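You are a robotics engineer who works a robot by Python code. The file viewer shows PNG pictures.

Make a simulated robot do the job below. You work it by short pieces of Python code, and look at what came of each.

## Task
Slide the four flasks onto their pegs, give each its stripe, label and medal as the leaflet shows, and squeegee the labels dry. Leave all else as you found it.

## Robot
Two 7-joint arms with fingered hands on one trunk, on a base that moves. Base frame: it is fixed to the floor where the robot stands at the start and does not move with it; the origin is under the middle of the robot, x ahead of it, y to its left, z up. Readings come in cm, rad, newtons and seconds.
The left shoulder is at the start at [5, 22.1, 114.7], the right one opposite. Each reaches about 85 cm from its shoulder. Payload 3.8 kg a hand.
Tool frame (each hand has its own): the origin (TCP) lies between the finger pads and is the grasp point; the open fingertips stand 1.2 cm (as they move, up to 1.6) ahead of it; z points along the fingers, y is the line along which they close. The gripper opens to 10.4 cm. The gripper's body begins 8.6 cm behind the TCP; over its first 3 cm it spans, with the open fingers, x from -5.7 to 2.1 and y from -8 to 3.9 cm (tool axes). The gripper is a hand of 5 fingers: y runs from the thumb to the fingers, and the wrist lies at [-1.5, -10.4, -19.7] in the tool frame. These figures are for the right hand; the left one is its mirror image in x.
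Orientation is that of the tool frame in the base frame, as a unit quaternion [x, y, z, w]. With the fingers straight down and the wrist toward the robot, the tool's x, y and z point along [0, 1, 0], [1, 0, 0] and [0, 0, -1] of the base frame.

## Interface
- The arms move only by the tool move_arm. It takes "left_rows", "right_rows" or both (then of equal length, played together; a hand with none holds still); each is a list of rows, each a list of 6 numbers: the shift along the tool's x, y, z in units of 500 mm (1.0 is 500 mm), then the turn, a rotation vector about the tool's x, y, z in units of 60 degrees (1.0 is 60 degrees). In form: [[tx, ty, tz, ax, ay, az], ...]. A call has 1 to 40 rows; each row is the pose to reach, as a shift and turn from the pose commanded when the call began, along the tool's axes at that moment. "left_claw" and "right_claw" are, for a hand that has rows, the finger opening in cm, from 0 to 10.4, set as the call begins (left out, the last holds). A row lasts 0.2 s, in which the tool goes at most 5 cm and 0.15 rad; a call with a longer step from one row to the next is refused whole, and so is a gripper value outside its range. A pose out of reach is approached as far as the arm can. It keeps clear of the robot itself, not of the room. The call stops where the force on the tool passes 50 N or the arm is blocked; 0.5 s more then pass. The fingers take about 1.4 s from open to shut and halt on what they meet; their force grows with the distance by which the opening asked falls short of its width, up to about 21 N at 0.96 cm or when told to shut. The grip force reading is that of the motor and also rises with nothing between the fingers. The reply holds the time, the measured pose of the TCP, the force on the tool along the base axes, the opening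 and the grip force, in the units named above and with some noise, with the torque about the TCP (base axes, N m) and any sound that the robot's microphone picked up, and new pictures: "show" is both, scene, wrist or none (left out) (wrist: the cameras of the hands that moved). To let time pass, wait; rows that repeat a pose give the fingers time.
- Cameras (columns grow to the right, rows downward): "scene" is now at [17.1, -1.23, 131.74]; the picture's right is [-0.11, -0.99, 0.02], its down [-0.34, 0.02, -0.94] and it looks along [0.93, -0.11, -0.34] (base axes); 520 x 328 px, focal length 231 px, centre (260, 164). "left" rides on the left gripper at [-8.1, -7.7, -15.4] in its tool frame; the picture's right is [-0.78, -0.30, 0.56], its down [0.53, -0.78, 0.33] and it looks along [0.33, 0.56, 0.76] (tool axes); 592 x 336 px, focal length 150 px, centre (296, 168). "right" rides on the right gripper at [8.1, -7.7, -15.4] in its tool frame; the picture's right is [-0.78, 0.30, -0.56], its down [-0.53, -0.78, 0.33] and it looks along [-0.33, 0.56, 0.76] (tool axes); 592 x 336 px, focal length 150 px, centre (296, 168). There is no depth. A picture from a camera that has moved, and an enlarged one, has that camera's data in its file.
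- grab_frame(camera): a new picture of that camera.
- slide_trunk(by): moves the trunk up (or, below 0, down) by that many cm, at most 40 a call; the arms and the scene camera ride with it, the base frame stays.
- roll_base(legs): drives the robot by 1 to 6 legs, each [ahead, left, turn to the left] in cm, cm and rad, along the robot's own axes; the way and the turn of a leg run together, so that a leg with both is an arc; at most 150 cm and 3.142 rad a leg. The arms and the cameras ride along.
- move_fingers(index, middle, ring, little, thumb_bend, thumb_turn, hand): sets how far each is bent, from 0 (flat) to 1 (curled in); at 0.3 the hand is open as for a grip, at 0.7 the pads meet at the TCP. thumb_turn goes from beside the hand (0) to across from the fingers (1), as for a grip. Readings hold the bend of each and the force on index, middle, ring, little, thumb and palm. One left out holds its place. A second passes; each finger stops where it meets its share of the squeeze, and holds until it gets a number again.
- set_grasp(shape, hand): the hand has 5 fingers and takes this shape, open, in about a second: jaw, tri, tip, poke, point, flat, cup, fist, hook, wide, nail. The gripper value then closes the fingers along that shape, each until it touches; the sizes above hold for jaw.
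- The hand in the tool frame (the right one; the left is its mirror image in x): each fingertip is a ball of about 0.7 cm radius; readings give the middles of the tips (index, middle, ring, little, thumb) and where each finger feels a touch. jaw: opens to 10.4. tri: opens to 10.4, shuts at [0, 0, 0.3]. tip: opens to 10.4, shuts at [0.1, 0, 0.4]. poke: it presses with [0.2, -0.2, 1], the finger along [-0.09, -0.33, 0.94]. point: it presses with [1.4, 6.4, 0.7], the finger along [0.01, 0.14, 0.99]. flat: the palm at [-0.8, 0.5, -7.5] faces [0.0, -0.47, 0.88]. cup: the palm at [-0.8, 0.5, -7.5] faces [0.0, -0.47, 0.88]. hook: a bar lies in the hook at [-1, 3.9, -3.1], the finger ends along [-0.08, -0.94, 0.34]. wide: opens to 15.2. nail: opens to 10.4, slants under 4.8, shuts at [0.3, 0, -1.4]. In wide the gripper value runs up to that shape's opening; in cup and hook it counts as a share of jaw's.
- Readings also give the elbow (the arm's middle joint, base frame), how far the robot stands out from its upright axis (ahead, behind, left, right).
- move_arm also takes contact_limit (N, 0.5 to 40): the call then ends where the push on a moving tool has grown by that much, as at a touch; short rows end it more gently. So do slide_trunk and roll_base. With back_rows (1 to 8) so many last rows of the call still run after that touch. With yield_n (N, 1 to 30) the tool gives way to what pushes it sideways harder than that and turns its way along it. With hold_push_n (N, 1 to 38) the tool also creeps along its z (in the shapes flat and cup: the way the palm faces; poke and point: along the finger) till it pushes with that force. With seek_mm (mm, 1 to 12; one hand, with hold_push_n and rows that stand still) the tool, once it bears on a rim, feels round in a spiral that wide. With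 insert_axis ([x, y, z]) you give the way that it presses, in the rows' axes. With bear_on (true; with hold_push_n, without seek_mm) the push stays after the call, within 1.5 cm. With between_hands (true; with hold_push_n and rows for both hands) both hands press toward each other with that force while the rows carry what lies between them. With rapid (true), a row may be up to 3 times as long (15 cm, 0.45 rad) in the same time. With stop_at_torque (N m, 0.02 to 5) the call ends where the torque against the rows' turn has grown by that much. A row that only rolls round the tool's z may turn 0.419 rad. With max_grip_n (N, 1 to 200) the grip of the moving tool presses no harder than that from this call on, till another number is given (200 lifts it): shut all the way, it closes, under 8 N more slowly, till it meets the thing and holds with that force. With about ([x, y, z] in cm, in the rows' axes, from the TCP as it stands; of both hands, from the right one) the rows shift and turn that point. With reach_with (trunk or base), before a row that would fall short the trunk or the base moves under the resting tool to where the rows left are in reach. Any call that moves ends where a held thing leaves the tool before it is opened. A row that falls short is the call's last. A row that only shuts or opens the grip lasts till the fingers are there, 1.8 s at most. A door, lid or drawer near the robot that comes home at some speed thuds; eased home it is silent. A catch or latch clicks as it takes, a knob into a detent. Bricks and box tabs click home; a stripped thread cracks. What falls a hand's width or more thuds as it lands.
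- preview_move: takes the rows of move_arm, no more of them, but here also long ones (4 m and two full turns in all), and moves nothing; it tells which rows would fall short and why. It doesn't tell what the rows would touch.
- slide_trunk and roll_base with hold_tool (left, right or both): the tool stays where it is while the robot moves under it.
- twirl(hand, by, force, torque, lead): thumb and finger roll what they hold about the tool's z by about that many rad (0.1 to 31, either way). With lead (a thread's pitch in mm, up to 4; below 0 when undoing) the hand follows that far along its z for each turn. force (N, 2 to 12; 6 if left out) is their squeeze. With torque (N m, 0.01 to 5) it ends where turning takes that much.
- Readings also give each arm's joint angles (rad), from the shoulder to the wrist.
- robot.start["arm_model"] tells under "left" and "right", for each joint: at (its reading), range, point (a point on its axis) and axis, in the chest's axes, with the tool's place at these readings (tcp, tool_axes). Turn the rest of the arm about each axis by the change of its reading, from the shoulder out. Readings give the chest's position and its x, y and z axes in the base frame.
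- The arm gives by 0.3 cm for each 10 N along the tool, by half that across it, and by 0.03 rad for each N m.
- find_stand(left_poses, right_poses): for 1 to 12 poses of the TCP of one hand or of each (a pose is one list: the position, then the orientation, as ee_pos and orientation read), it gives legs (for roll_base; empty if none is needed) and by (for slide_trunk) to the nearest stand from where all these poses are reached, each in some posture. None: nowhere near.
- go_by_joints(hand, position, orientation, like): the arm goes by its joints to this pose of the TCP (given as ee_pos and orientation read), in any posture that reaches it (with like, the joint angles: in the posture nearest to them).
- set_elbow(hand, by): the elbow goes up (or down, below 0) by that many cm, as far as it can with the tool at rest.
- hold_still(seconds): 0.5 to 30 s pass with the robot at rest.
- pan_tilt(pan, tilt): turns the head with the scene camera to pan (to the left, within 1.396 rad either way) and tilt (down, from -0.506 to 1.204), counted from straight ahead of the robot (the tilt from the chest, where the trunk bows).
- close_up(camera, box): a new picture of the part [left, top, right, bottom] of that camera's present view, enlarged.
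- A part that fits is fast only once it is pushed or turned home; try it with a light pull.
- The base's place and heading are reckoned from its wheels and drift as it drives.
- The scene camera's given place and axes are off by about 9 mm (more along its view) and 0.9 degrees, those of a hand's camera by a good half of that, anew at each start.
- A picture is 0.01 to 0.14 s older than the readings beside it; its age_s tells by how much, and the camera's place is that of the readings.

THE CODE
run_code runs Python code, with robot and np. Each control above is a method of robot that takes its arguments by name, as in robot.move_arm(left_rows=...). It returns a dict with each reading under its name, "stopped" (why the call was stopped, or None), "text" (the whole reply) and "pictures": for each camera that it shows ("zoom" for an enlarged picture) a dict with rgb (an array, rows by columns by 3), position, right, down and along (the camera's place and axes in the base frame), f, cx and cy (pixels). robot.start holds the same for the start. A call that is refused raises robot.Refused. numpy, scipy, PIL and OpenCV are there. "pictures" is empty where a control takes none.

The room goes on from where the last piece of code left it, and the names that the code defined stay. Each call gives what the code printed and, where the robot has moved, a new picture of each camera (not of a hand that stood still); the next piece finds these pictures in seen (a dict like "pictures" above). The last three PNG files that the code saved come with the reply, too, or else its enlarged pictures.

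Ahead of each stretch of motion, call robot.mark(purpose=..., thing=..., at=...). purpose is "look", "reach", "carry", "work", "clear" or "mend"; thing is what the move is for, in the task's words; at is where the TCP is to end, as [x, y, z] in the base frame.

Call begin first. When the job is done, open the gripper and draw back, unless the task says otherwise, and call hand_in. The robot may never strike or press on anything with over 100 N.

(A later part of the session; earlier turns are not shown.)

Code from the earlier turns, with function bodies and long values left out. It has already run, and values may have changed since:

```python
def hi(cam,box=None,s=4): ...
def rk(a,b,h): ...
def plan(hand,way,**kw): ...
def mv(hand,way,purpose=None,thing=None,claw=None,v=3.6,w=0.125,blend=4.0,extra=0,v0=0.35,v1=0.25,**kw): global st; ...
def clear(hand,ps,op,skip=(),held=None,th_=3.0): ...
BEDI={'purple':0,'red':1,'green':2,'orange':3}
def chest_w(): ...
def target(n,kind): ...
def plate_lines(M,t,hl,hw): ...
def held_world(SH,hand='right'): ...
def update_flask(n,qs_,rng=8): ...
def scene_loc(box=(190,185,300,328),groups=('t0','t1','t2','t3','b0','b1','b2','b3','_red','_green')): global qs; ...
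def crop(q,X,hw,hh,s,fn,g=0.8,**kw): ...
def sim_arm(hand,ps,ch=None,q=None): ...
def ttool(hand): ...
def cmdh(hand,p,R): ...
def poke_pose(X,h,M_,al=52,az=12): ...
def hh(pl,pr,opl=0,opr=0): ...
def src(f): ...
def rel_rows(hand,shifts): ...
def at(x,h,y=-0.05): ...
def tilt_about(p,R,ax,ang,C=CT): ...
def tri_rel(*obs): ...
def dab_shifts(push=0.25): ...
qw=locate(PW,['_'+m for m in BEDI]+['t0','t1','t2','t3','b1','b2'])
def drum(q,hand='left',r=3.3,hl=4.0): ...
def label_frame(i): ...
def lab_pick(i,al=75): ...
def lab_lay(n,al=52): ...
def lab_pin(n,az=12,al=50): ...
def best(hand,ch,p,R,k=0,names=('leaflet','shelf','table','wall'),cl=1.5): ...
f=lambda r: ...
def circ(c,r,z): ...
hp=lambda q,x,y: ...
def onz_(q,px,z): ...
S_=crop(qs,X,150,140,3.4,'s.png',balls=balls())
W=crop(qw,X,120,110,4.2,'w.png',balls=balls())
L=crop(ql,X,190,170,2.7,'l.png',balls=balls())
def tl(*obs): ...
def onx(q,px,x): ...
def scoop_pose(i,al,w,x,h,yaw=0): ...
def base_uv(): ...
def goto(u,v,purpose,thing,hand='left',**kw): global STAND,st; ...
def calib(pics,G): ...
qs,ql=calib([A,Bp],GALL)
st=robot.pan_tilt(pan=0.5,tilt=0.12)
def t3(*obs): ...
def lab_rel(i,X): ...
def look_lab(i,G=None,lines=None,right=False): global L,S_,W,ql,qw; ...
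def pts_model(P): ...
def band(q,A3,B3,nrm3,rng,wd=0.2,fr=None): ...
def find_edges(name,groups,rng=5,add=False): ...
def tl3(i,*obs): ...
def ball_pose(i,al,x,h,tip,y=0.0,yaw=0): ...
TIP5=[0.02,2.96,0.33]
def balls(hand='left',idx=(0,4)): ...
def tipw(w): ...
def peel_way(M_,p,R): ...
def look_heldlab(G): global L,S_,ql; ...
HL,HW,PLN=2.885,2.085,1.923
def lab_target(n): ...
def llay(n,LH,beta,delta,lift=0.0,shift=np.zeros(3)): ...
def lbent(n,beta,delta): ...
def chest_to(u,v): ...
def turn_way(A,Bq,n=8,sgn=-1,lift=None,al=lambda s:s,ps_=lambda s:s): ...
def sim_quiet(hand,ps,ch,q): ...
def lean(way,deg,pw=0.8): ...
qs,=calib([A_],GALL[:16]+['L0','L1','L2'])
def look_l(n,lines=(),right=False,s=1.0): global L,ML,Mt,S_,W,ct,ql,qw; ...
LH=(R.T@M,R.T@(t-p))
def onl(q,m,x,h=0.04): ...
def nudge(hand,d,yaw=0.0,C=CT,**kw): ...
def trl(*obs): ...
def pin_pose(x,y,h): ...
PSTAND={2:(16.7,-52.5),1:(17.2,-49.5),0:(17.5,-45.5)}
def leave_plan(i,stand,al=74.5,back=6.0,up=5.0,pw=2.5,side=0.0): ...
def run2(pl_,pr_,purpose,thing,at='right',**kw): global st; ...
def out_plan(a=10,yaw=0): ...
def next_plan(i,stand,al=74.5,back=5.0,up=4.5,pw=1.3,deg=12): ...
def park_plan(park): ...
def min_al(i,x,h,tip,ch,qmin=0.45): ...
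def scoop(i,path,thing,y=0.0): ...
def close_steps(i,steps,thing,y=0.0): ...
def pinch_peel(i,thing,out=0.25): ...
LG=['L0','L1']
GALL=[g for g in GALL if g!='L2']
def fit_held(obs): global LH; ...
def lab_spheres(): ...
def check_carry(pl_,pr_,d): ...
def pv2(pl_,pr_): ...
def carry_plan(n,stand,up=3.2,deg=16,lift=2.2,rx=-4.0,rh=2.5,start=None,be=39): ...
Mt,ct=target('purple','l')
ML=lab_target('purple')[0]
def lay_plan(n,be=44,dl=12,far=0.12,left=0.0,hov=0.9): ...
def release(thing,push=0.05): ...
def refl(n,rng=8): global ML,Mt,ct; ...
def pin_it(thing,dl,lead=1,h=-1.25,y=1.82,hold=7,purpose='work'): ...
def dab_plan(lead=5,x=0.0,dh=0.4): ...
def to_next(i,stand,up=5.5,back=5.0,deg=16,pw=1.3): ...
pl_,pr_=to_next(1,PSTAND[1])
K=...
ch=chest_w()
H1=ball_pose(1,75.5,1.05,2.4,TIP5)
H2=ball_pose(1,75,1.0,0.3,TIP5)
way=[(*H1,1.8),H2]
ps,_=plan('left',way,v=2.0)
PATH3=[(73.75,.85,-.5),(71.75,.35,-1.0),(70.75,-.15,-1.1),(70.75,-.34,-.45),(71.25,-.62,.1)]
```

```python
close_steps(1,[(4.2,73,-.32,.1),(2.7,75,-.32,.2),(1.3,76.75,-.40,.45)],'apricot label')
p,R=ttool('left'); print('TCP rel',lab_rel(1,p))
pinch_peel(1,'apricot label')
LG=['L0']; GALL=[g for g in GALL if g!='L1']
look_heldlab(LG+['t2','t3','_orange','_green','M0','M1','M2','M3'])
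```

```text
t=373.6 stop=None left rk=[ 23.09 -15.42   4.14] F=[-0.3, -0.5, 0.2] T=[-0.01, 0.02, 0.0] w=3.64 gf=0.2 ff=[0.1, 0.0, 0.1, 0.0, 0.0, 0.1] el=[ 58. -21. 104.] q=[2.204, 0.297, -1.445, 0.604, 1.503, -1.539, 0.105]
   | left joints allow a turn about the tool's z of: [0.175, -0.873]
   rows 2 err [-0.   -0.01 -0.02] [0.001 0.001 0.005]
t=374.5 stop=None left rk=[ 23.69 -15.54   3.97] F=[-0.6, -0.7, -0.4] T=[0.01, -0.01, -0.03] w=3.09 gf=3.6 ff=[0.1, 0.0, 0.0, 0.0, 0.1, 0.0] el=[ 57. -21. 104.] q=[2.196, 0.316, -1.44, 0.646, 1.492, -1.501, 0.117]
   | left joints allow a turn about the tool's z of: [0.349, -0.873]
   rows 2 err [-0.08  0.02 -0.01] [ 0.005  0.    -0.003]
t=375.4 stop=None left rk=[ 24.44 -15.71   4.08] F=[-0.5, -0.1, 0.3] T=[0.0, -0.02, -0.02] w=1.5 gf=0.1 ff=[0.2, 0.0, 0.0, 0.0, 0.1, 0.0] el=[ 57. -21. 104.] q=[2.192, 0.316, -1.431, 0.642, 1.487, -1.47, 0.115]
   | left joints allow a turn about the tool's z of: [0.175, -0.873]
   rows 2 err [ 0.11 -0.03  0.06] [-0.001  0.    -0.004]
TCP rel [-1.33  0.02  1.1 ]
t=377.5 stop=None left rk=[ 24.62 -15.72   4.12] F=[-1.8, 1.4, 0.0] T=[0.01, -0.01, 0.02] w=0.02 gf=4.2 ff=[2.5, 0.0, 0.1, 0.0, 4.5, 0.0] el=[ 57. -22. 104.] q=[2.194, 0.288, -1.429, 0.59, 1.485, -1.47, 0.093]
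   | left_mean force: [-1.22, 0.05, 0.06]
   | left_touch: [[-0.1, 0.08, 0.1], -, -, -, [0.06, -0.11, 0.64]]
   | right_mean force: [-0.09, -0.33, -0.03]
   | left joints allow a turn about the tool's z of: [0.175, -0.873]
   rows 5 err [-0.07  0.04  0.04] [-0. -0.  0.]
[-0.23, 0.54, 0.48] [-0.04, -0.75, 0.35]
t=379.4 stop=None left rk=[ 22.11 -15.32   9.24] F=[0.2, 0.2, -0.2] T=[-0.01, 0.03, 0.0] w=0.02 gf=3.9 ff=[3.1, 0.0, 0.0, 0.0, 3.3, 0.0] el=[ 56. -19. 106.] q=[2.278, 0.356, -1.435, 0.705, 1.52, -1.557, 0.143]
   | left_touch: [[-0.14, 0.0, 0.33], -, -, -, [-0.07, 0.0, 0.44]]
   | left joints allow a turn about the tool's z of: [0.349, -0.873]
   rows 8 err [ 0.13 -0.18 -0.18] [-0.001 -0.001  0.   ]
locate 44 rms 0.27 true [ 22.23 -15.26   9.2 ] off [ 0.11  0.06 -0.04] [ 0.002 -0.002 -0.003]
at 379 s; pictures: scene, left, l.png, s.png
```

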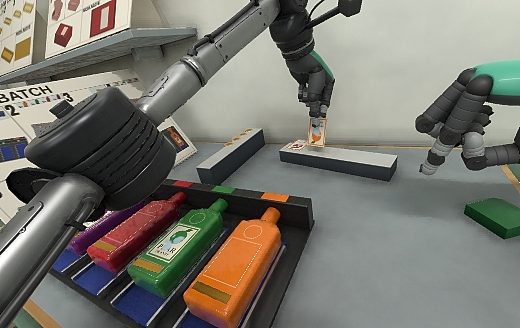

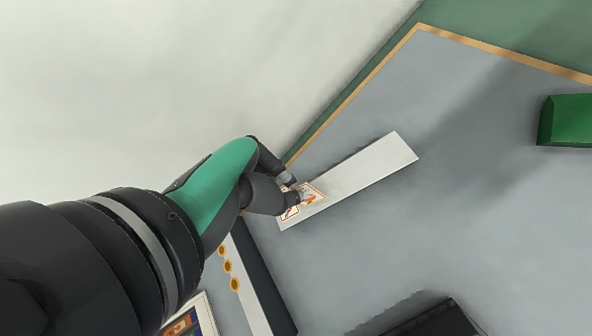

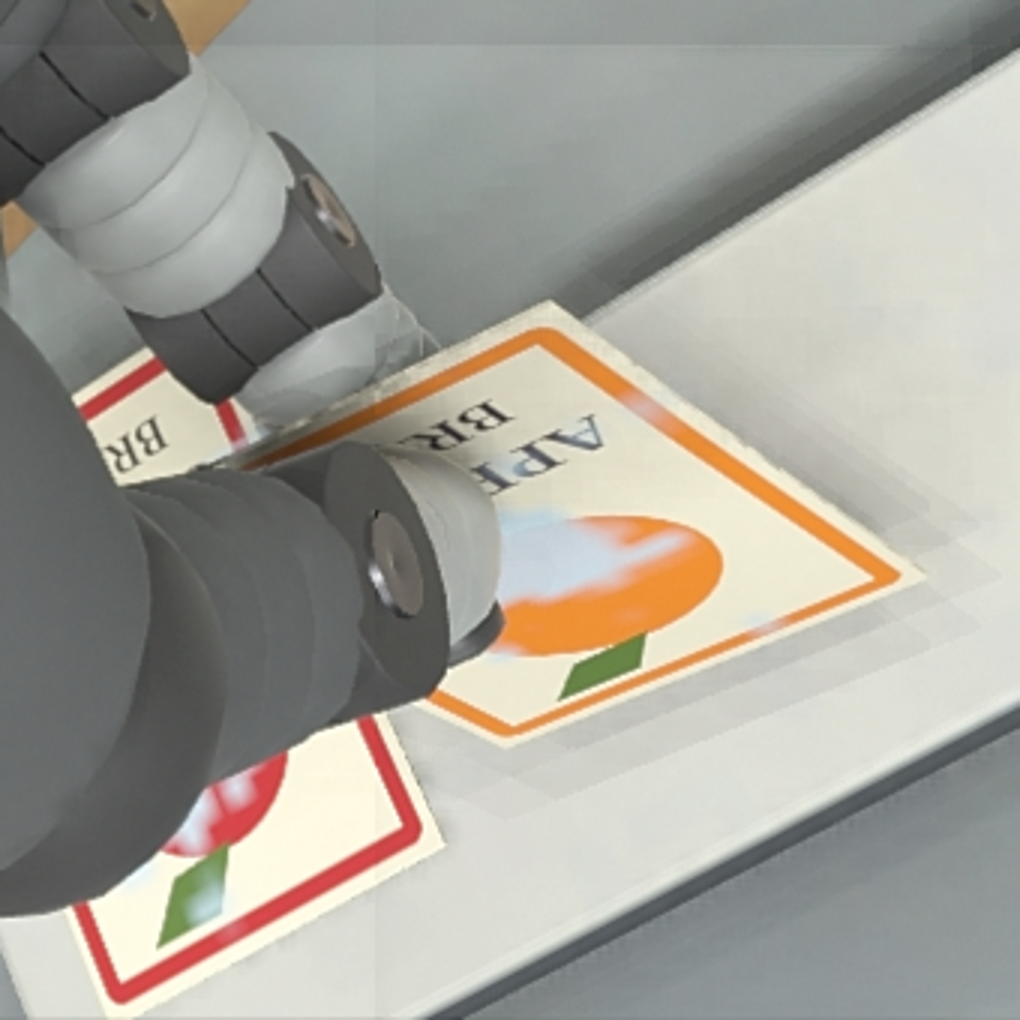

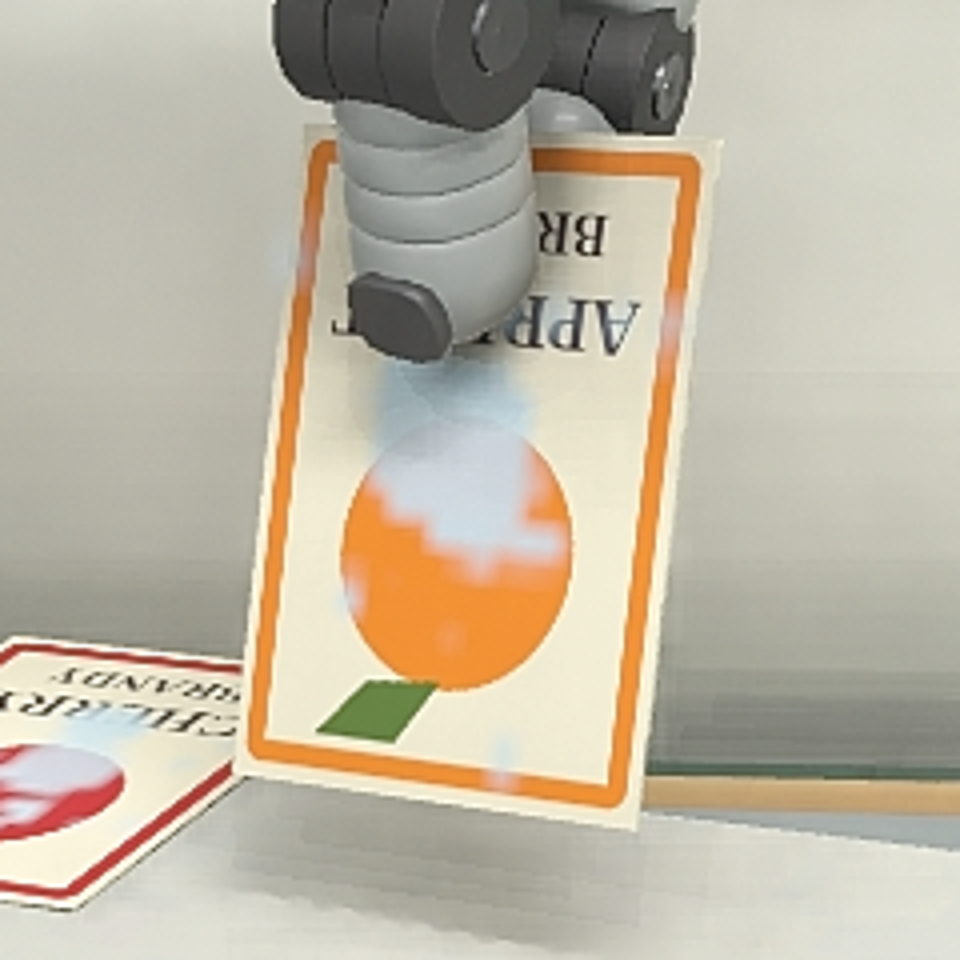

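```python
fit_held([(qs,'BL',S_(722,141)),(qs,'FL',S_(306,125)),(qs,'BR',S_(636,830)),(qs,'FR',S_(234,771)),(ql,'BL',L(550,300)),(ql,'BR',L(927,576)),(ql,'FR',L(505,749))])
def test_stands(n,stands):
    for u_,v_ in stands:
        ch=chest_to(u_,v_); o=[]
        for be,dl_ in ((42,0),(44,12)):
            m,ph,q=best('left',ch,*llay(n,LH,be,dl_),k=0); o.append((round(float(m),2),round(ph),None if q is None else q.round(2).tolist()))
        Mt_,c_=target(n,'l'); m,ph,q=best('right',ch,*poke_pose(c_+Mt_[:,1]*1.92,0,Mt_,al=55,az=0),k=1); 
        print(u_,v_,o,'R',round(float(m),2),round(ph),None if q is None else q.round(2))
test_stands('orange',[(4,-50),(6,-50),(8,-50),(4,-53),(6,-53),(4,-56)])
pl_,pr_,d=carry_plan('orange',(5,-52)); check_carry(pl_,pr_,d)
```

```text
plate rms 0.64 sd [0.2 0.2 0.1] [0.01 0.01 0.01]
LH rot vs nominal [-3.4 -6.7  0. ] t [-0.07 -0.45  2.12] nominal [-0.   -0.32  2.19]
scene BL [-0.9 -0. ] scene FL [-0.4 -0.4] scene BR [-1.3 -0.2] scene FR [-0.9 -0. ] left BL [ 0.4 -0.6] left BR [ 0.7 -0.5] left FR [ 0.5 -0.7] 
4 -50 [(0.28, 100, [2.59, 0.9, -1.73, 1.82, 2.05, -1.72, -2.12]), (0.29, 100, [2.57, 0.92, -1.73, 1.85, 2.06, -1.72, -2.1])] R 0.72 105 [ 2.11  0.32 -1.6   1.4  -0.52  0.6   2.17]
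6 -50 [(0.28, 100, [2.61, 0.94, -1.72, 1.89, 2.07, -1.73, -2.08]), (0.29, 100, [2.59, 0.96, -1.73, 1.93, 2.08, -1.72, -2.06])] R 0.75 110 [ 2.18  0.35 -1.67  1.5  -0.44  0.52  2.15]
8 -50 [(0.28, 100, [2.63, 0.98, -1.71, 1.96, 2.09, -1.73, -2.04]), (0.29, 100, [2.61, 1.0, -1.73, 2.0, 2.1, -1.72, -2.03])] R 0.77 110 [ 2.18  0.38 -1.66  1.59 -0.51  0.48  2.23]
4 -53 [(0.25, 95, [2.6, 0.98, -1.74, 1.82, 2.04, -1.75, -2.18]), (0.26, 100, [2.7, 0.98, -1.9, 1.85, 2.09, -1.69, -2.2])] R 0.63 105 [ 2.09  0.22 -1.57  1.33 -0.58  0.59  2.21]
6 -53 [(0.26, 95, [2.64, 1.02, -1.75, 1.9, 2.06, -1.75, -2.14]), (0.26, 95, [2.61, 1.04, -1.76, 1.93, 2.07, -1.75, -2.13])] R 0.66 105 [ 2.09  0.26 -1.56  1.43 -0.65  0.54  2.3 ]
4 -56 [(0.23, 90, [2.61, 1.04, -1.76, 1.82, 2.02, -1.78, -2.25]), (0.24, 95, [2.73, 1.04, -1.93, 1.85, 2.07, -1.72, -2.26])] R 0.53 105 [ 2.08  0.13 -1.55  1.24 -0.62  0.59  2.24]
23 24 [12.7, 12.59, 12.86, 13.15, 13.54, 14.17, 13.13, 11.85, 10.7, 9.78, 9.19, 8.89, 8.47, 7.95, 7.74, 7.85, 7.63, 6.91, 6.08, 4.95, 3.98, 3.83, 4.06, 3.27]
end q [ 2.28  0.94 -1.24  1.83  1.91 -1.96 -2.05] min margins [0.64 0.77 1.14 0.68 0.95 0.04 0.95] err 0.0
arm clearance {'purple': (5.8, 22, 2), 'red': (5.9, 21, 2)}
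clearance {'labels': (1.6, 0, [2.0, -0.6, 5.0])}
end q [ 2.29  0.37 -1.67  1.42 -0.36  0.63  2.17] min margins [0.68 0.77 0.9  0.83 2.51 1.16 0.83] err 0.0
arm clearance {}
clearance {}
roll:
clearance {'rackwall': (2.9, 3, [2.0, -0.6, 5.0]), 'orangeneck': (4.2, 4, [-0.1, -0.9, 5.0]), 'orange': (3.7, 8, [2.0, -0.6, 5.0])}
clearance {'rackwall': (4.4, 3, [0.1, -0.7, 0.3])}
at 379 s; pictures: none, as the robot has not moved
```

```python
def carry(n,stand,thing):
    global K
    pl_,pr_,d=carry_plan(n,stand); check_carry(pl_,pr_,d)
    run2(pl_,pr_,'carry',thing,at='left')
    if st['stopped'] is None and st['left_finger forces'][0]>1.5:
        goto(*stand,'carry',thing)
        K=calib([hi('scene',[100,100,480,328],4),dict(hi('left',[200,0,520,336],4))],GALL)
        look_held_l(n)
def look_held_l(n):
    global L,S_,W
    look_l(n,right=True); refl(n,5); M1,t1=held_world(LH,'left'); LN=[plate_lines(ML,ct,HL,HW)]
    L=crop(ql,(t1+ct)/2,210,200,2.4,'l.png',lines=LN); W=crop(qw,t1,170,150,3,'w.png',lines=LN); S_=crop(qs,t1,160,110,3,'s.png',lines=LN)
carry('orange',(5,-50.3),'apricot label')
```

```text
23 24 [12.67, 12.52, 12.73, 12.95, 13.26, 13.82, 12.73, 11.38, 10.14, 9.1, 8.41, 8.05, 7.55, 6.97, 6.68, 6.69, 7.39, 7.2, 6.78, 5.47, 4.25, 3.87, 4.1, 3.27]
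end q [ 2.28  0.89 -1.24  1.83  1.91 -1.96 -2.01] min margins [0.64 0.77 1.14 0.69 0.95 0.05 0.99] err 0.0
arm clearance {'red': (5.7, 22, 2), 'purple': (5.8, 22, 2)}
clearance {'labels': (1.6, 0, [2.0, -0.6, 5.0])}
end q [ 2.28  0.42 -1.67  1.46 -0.36  0.65  2.16] min margins [0.68 0.82 0.9  0.83 2.51 1.16 0.84] err 0.0
arm clearance {}
clearance {}
roll:
clearance {'rackwall': (2.9, 3, [2.0, -0.6, 5.0]), 'orangeneck': (4.2, 4, [-0.1, -0.9, 5.0]), 'orange': (3.7, 8, [2.0, -0.6, 5.0])}
clearance {'rackwall': (4.4, 3, [0.1, -0.7, 0.3])}
t=384.7 stop=None left rk=[  1.19 -13.96  11.37] F=[1.5, -0.3, 0.4] T=[0.05, -0.04, 0.01] w=0.02 gf=4.0 ff=[3.3, 0.0, 0.1, 0.1, 3.6, 0.1] el=[ 47.  -6. 106.] q=[2.421, 0.916, -1.396, 1.827, 1.976, -1.894, -2.035]
   | left_touch: [[-0.11, 0.04, 0.25], -, -, -, [-0.08, 0.1, 0.37]]
   | left joints allow a turn about the tool's z of: [1.222, -2.269]
   | right joints allow a turn about the tool's z of: [0.873, -1.222]
t=384.7 stop=None right rk=[  4.9  -18.41  10.9 ] F=[0.1, 0.9, -0.2] T=[0.03, 0.0, 0.01] w=0.01 gf=0.1 ff=[0.1, 0.0, 0.0, 0.1, 0.0, 0.1] el=[ 56. -80. 106.] q=[2.293, 0.412, -1.667, 1.456, -0.354, 0.654, 2.161]
   | left_touch: [[-0.11, 0.04, 0.25], -, -, -, [-0.08, 0.1, 0.37]]
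   | left joints allow a turn about the tool's z of: [1.222, -2.269]
   | right joints allow a turn about the tool's z of: [0.873, -1.222]
None 386.5 [21.33, -44.59, 0.335] [-12.91  -0.06   0.  ]
K8_0_e (128, 0.64)
K8_1_e (144, 0.65)
{'st8.x': -0.509, 'st8.y': 0.217, 'st8.a': 0.01, 'st8.z': 0.001, 'st8.rx': -0.001, 'st8.ry': -0.002} base [  4.89 -49.51]
locate 128 rms 0.52 true [-11.61 -14.03  11.18] off [-0.05  0.11 -0.19] [ 0.001 -0.    -0.001]
locate 75 rms 0.53 true [ -7.95 -18.39  10.84] off [0.06 0.01 0.06] [-0.     0.002 -0.   ]
right tip (left,far,down) [-4.03  2.22 -6.29]
orange 95 rms 0.4 [ -9.981 -14.089  -0.004] -> [ -9.989 -14.091  -0.004]
at 387 s; pictures: scene, right, left, l.png, w.png, s.png
```

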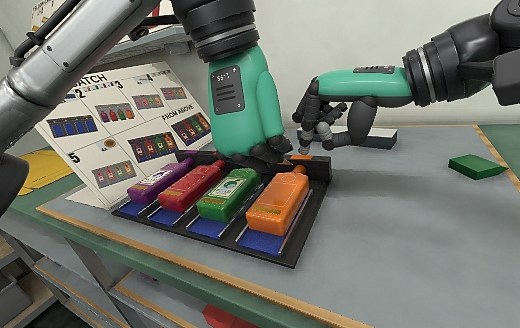

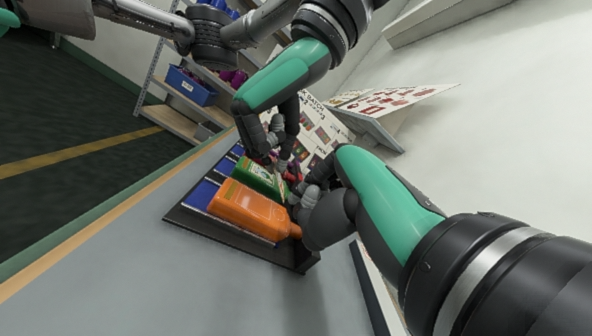

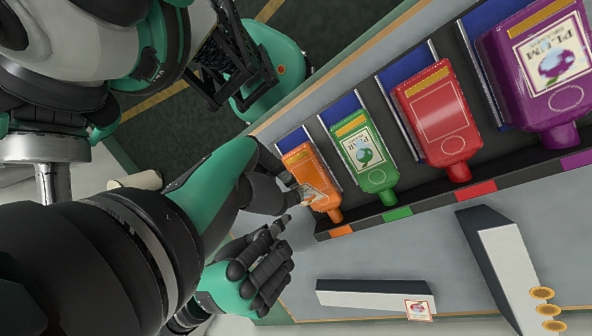

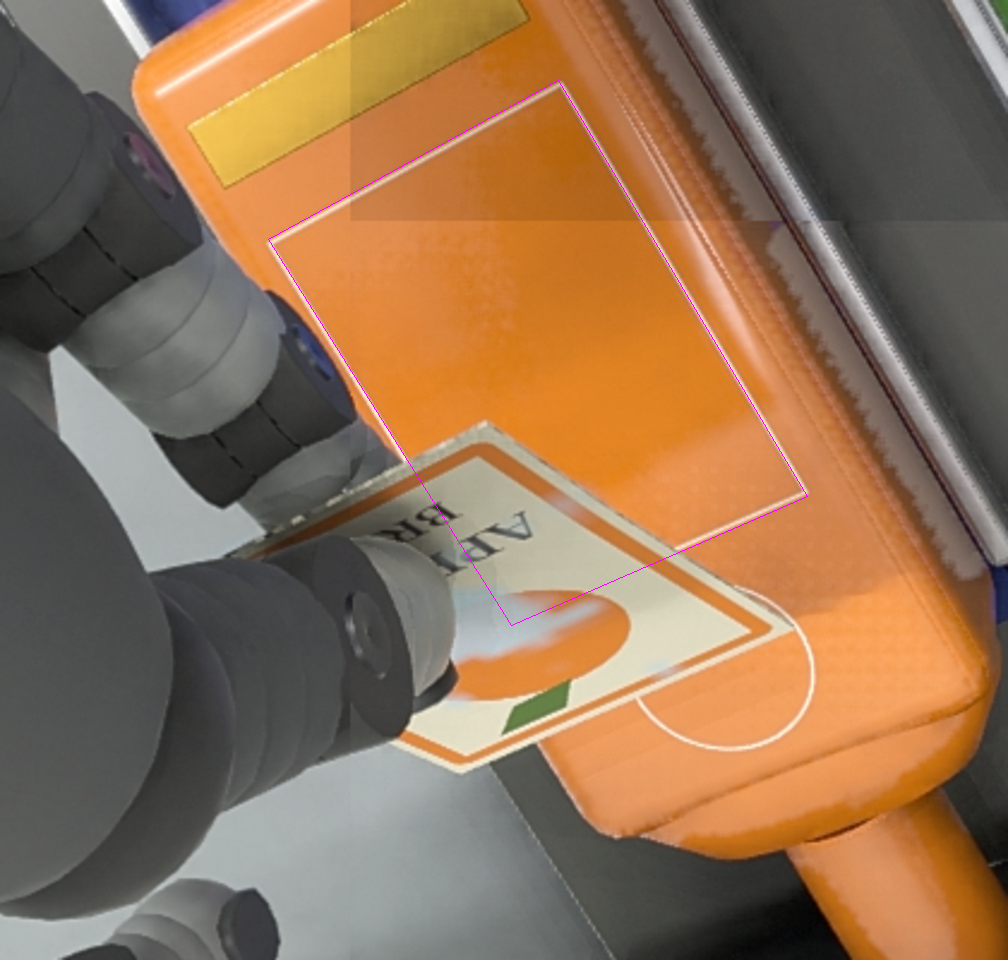

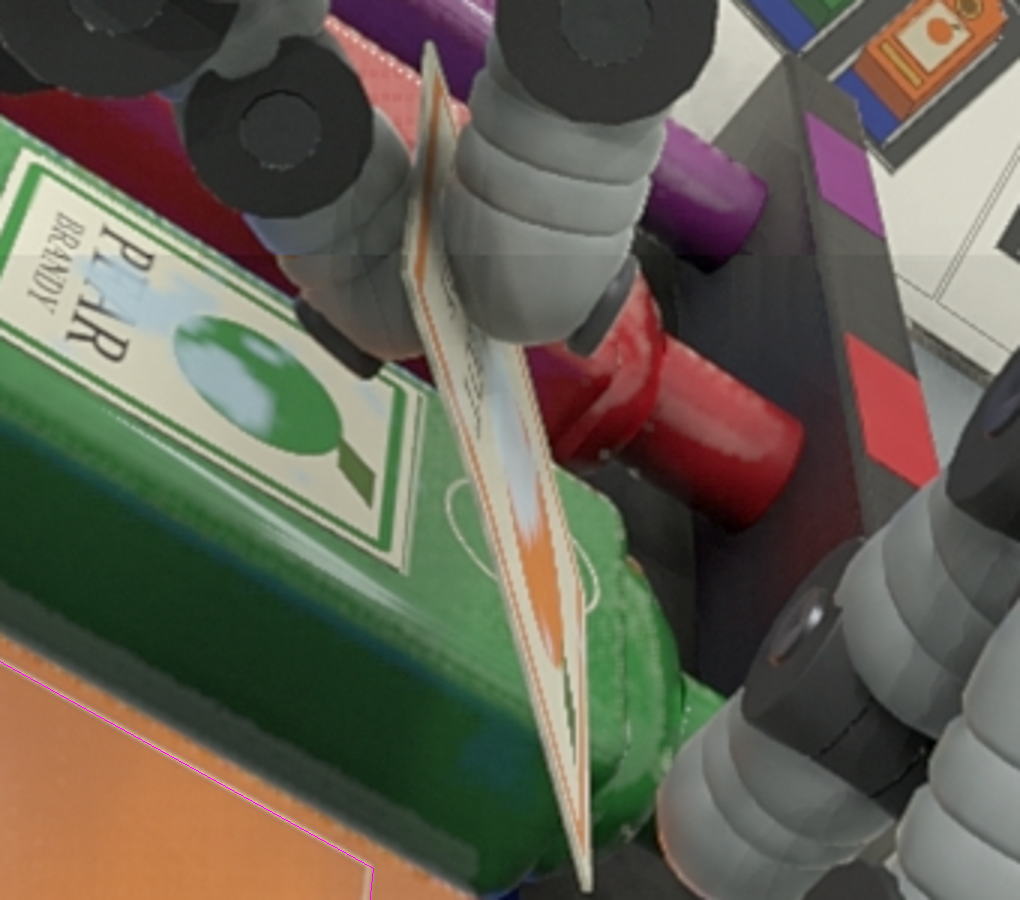

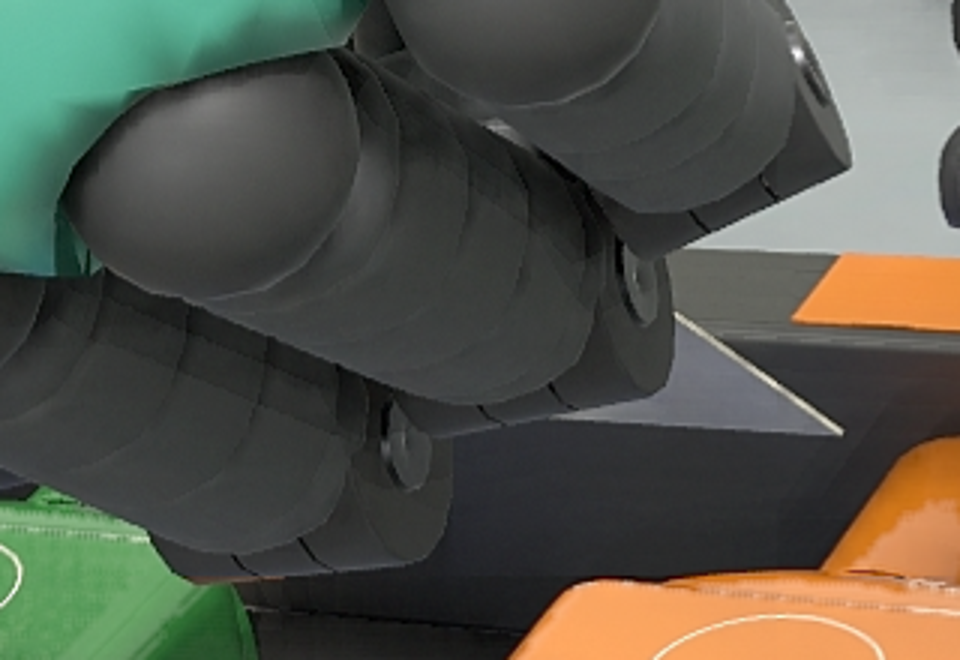

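```python
fit_held([(ql,'BL',L(486,421)),(ql,'BR',L(794,628)),(ql,'FR',L(461,773)),(qw,'BL',W(429,42)),(qw,'FL',W(404,272)),(qw,'FR',W(587,891)),(qs,'FR',S_(843,434))])
def lay_check(n,**kw):
    pl_,pr_=lay_plan(n,**kw); m=max(len(pl_),len(pr_)); print(len(pl_),len(pr_),[hh(pl_[min(i,len(pl_)-1)],pr_[min(i,len(pr_)-1)],0)[0] for i in range(m)])
    p,R=pl_[-1]; X=p+R@(np.array(st['left_fingertips'][0])+[0.05,-0.27,-0.1]); print('alpha',np.degrees(np.arcsin(-R[2,2])).round(1),'index centre',((X-ct)@ML).round(2))
    sim_arm('left',pl_); clear('left',pl_,0); sim_arm('right',pr_); clear('right',pr_,0); return pl_,pr_
pl_,pr_=lay_check('orange',left=-0.05)
```

```text
plate rms 0.57 sd [0.1 0.1 0.1] [0.   0.01 0.01]
LH rot vs nominal [-2.6 -5.2 -0.9] t [-0.08 -0.39  2.16] nominal [-0.   -0.32  2.19]
left BL [0.2 1.3] left BR [-0.2 -0.2] left FR [-0.1 -0.2] right BL [-1.   0.9] right FL [-0.2 -0. ] right FR [-0.  -0.9] scene FR [-0.4 -0.4] 
9 11 [3.24, 3.09, 2.94, 2.8, 2.55, 2.27, 1.9, 1.55, 1.36, 1.14, 0.96]
alpha 51.2 index centre [ 1.59 -0.09 -1.45]
end q [ 2.34  0.96 -1.44  1.91  1.96 -1.83 -2.04] min margins [0.55 1.32 1.13 0.6  0.89 0.12 0.94] err 0.0
arm clearance {}
clearance {'orange': (0.4, 8, [-0.1, 0.7, 0.4]), 'beds': (3.0, 8, [-0.1, 0.7, 0.4])}
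end q [ 2.21  0.32 -1.69  1.45 -0.38  0.54  2.12] min margins [0.67 0.72 0.87 1.02 2.49 1.36 0.84] err 0.0
arm clearance {}
clearance {'orange': (0.3, 10, [0.1, -0.7, 0.3]), 'beds': (2.8, 10, [0.1, -0.7, 0.3])}
at 387 s; pictures: none, as the robot has not moved
```

```python
pl_,pr_=lay_check('orange',be=43,dl=11.8,left=-0.05)
run2(pl_,pr_,'carry','apricot label',at='left')
look_l('orange',right=True,lines=lambda:lbent('orange',43,11.8))
```

```text
9 11 [3.25, 3.11, 2.97, 2.83, 2.58, 2.29, 1.91, 1.57, 1.39, 1.25, 1.08]
alpha 50.2 index centre [ 1.61 -0.09 -1.41]
end q [ 2.34  0.97 -1.43  1.93  1.95 -1.82 -2.04] min margins [0.55 1.32 1.13 0.59 0.89 0.12 0.95] err 0.0
arm clearance {}
clearance {'orange': (0.4, 8, [-0.1, 0.7, 0.4]), 'beds': (2.9, 8, [-0.1, 0.7, 0.4])}
end q [ 2.21  0.32 -1.69  1.45 -0.38  0.54  2.12] min margins [0.67 0.72 0.87 1.02 2.49 1.36 0.84] err 0.0
arm clearance {}
clearance {'orange': (0.3, 10, [0.1, -0.7, 0.3]), 'beds': (2.8, 10, [0.1, -0.7, 0.3])}
t=389.6 stop=None left rk=[-12.22 -14.14   6.16] F=[0.0, -1.1, -0.5] T=[0.03, 0.01, -0.02] w=0.02 gf=4.3 ff=[3.4, 0.1, 0.0, 0.1, 3.5, 0.0] el=[ 34.  -5. 104.] q=[2.323, 0.977, -1.41, 1.934, 1.944, -1.824, -2.039]
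   | left_touch: [[-0.06, -0.08, 0.28], -, -, -, [-0.14, 0.04, 0.36]]
   | left joints allow a turn about the tool's z of: [1.396, -2.094]
   | right joints allow a turn about the tool's z of: [0.873, -1.222]
t=389.6 stop=None right rk=[ -8.46 -14.56   6.11] F=[0.7, -0.8, 0.1] T=[0.01, 0.03, -0.01] w=0.01 gf=0.1 ff=[0.0, 0.0, 0.0, 0.0, 0.1, 0.0] el=[ 45. -78. 104.] q=[2.215, 0.321, -1.689, 1.443, -0.374, 0.552, 2.122]
   | left_touch: [[-0.06, -0.08, 0.28], -, -, -, [-0.14, 0.04, 0.36]]
   | left joints allow a turn about the tool's z of: [1.396, -2.094]
   | right joints allow a turn about the tool's z of: [0.873, -1.222]
locate 116 rms 0.52 true [-12.27 -14.14   6.1 ] off [-0.04 -0.   -0.06] [ 0.    -0.    -0.002]
locate 47 rms 0.53 true [ -8.39 -14.39   6.07] off [ 0.07  0.17 -0.04] [ 0.002 -0.001 -0.002]
right tip (left,far,down) [-0.02  1.77 -1.53]
at 390 s; pictures: scene, right, left, l.png, s.png, w.png
```

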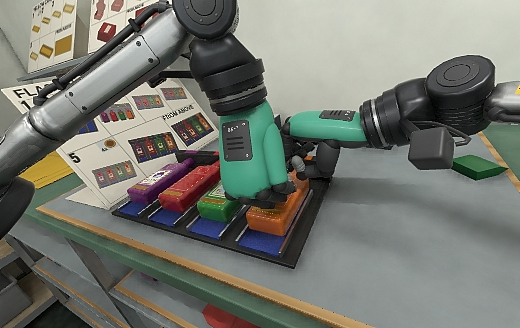

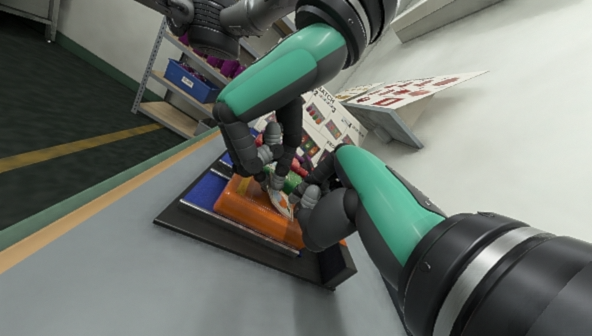

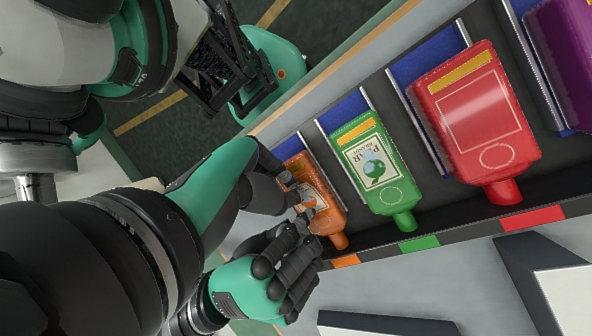

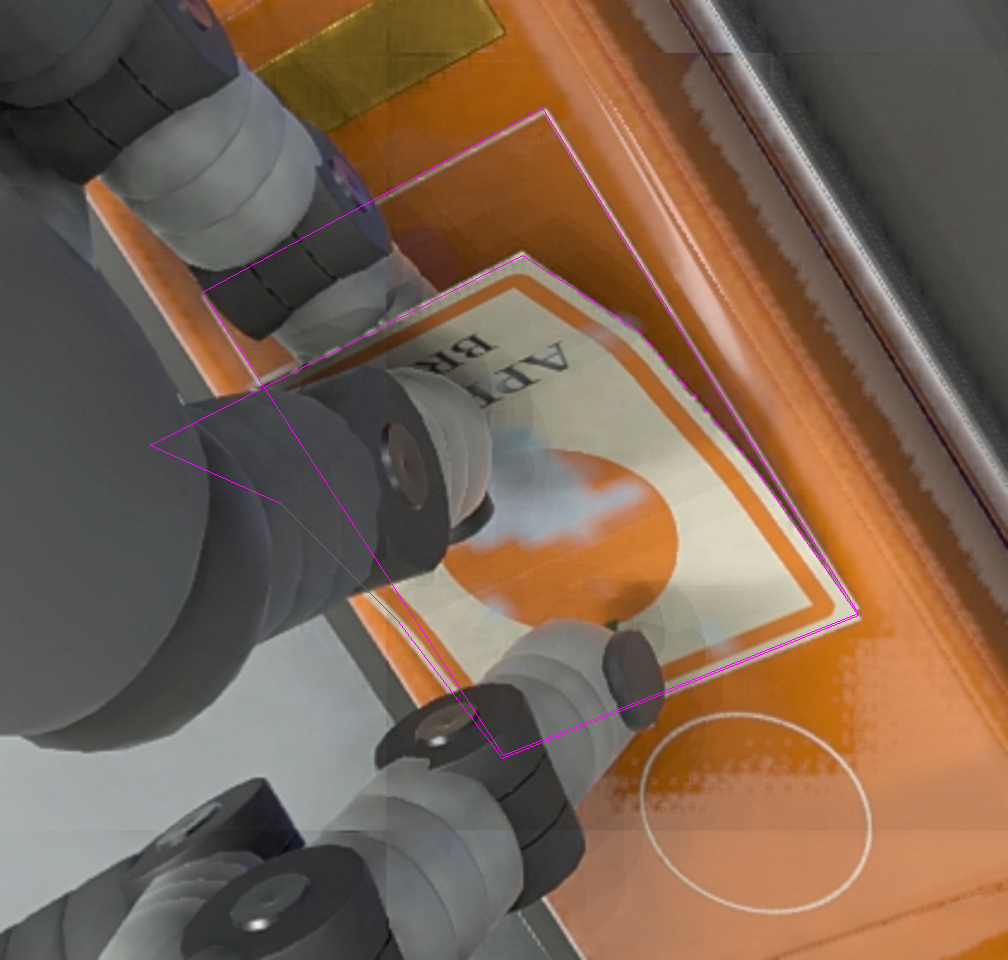

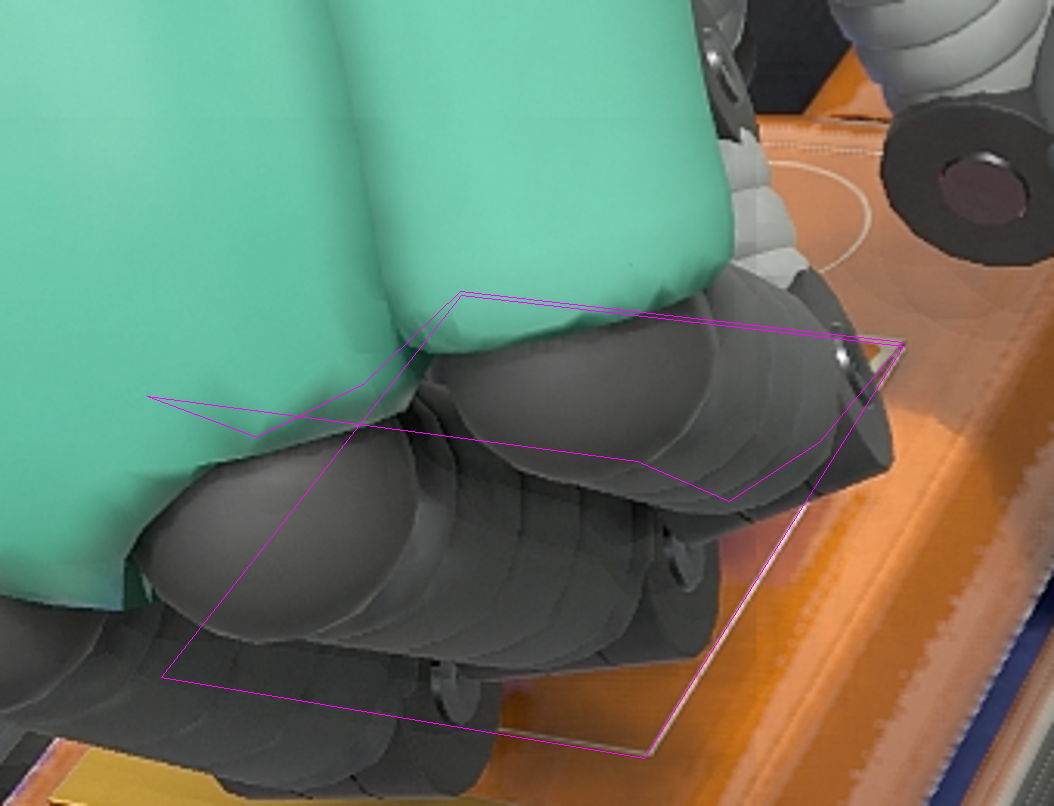

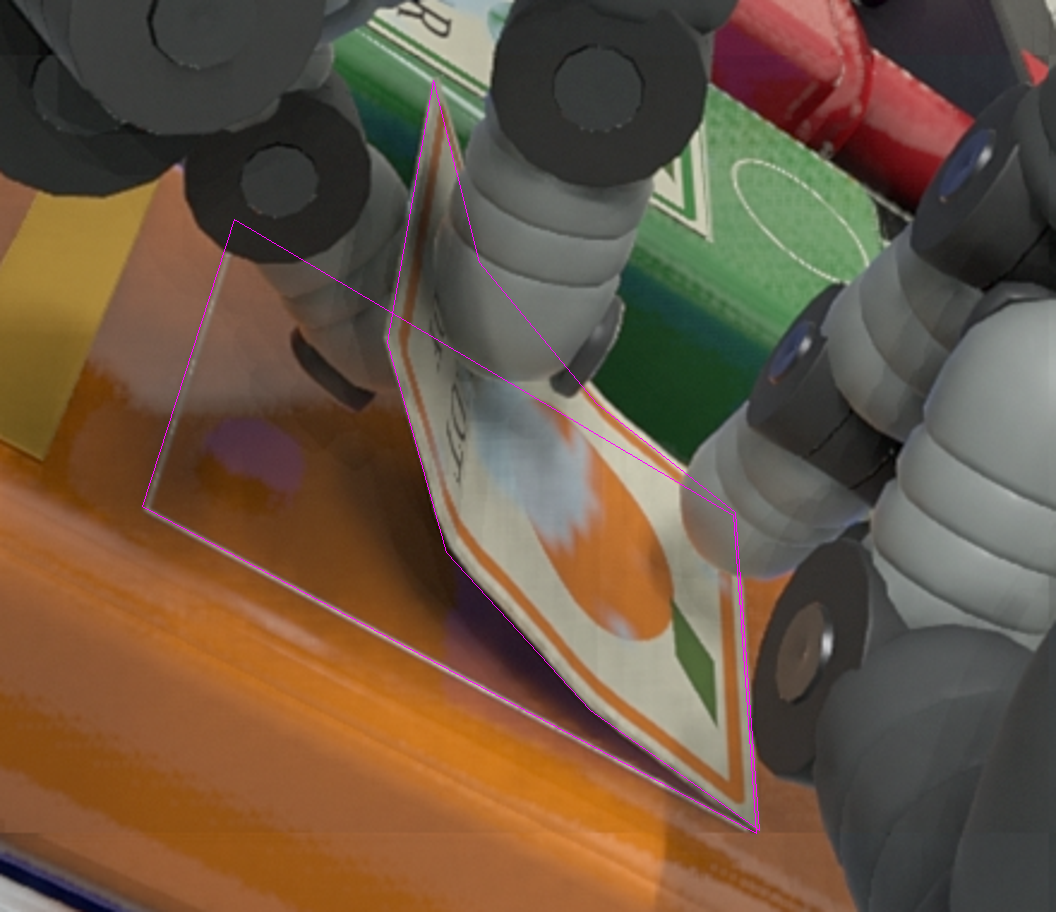

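```python
pin_it('apricot label',(-0.13,0),lead=0,h=-1.15,y=1.9,hold=6)
look_l('orange',right=True)
```

```text
t=391.9 stop=None left rk=[-12.06 -14.16   6.26] F=[1.3, 0.4, -2.1] T=[0.02, -0.02, -0.01] w=0.02 gf=4.0 ff=[3.3, 0.0, 0.0, 0.1, 3.4, 0.0] el=[ 35.  -5. 104.] q=[2.32, 0.974, -1.41, 1.927, 1.941, -1.824, -2.042]
   | left_mean force: [1.24, 0.53, -0.71]
   | left_touch: [[-0.08, 0.08, 0.33], -, -, -, [-0.05, 0.08, 0.42]]
   | right_mean force: [0.29, -0.75, 12.89]
   | right_touch: [[0.19, -0.17, 0.75], -, -, -, -]
   | left joints allow a turn about the tool's z of: [1.222, -2.094]
   | right joints allow a turn about the tool's z of: [1.047, -1.222]
t=391.9 stop=None right rk=[ -8.57 -14.69   4.95] F=[0.3, -1.2, 13.1] T=[0.05, 0.05, 0.01] w=0.01 gf=0.0 ff=[13.0, 0.1, 0.0, 0.0, 0.0, 0.1] el=[ 45. -78. 103.] q=[2.185, 0.33, -1.691, 1.464, -0.379, 0.527, 2.098]
   | left_mean force: [1.24, 0.53, -0.71]
   | left_touch: [[-0.08, 0.08, 0.33], -, -, -, [-0.05, 0.08, 0.42]]
   | right_mean force: [0.29, -0.75, 12.89]
   | right_touch: [[0.19, -0.17, 0.75], -, -, -, -]
   | left joints allow a turn about the tool's z of: [1.222, -2.094]
   | right joints allow a turn about the tool's z of: [1.047, -1.222]
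locate 120 rms 0.57 true [-12.16 -14.19   6.14] off [-0.1  -0.03 -0.12] [ 0.001 -0.001 -0.002]
locate 47 rms 0.57 true [ -8.52 -14.47   4.91] off [ 0.05  0.22 -0.04] [-0.     0.    -0.001]
right tip (left,far,down) [-0.11  1.63 -0.39]
at 392 s; pictures: scene, right, l.png, s.png, w.png
```

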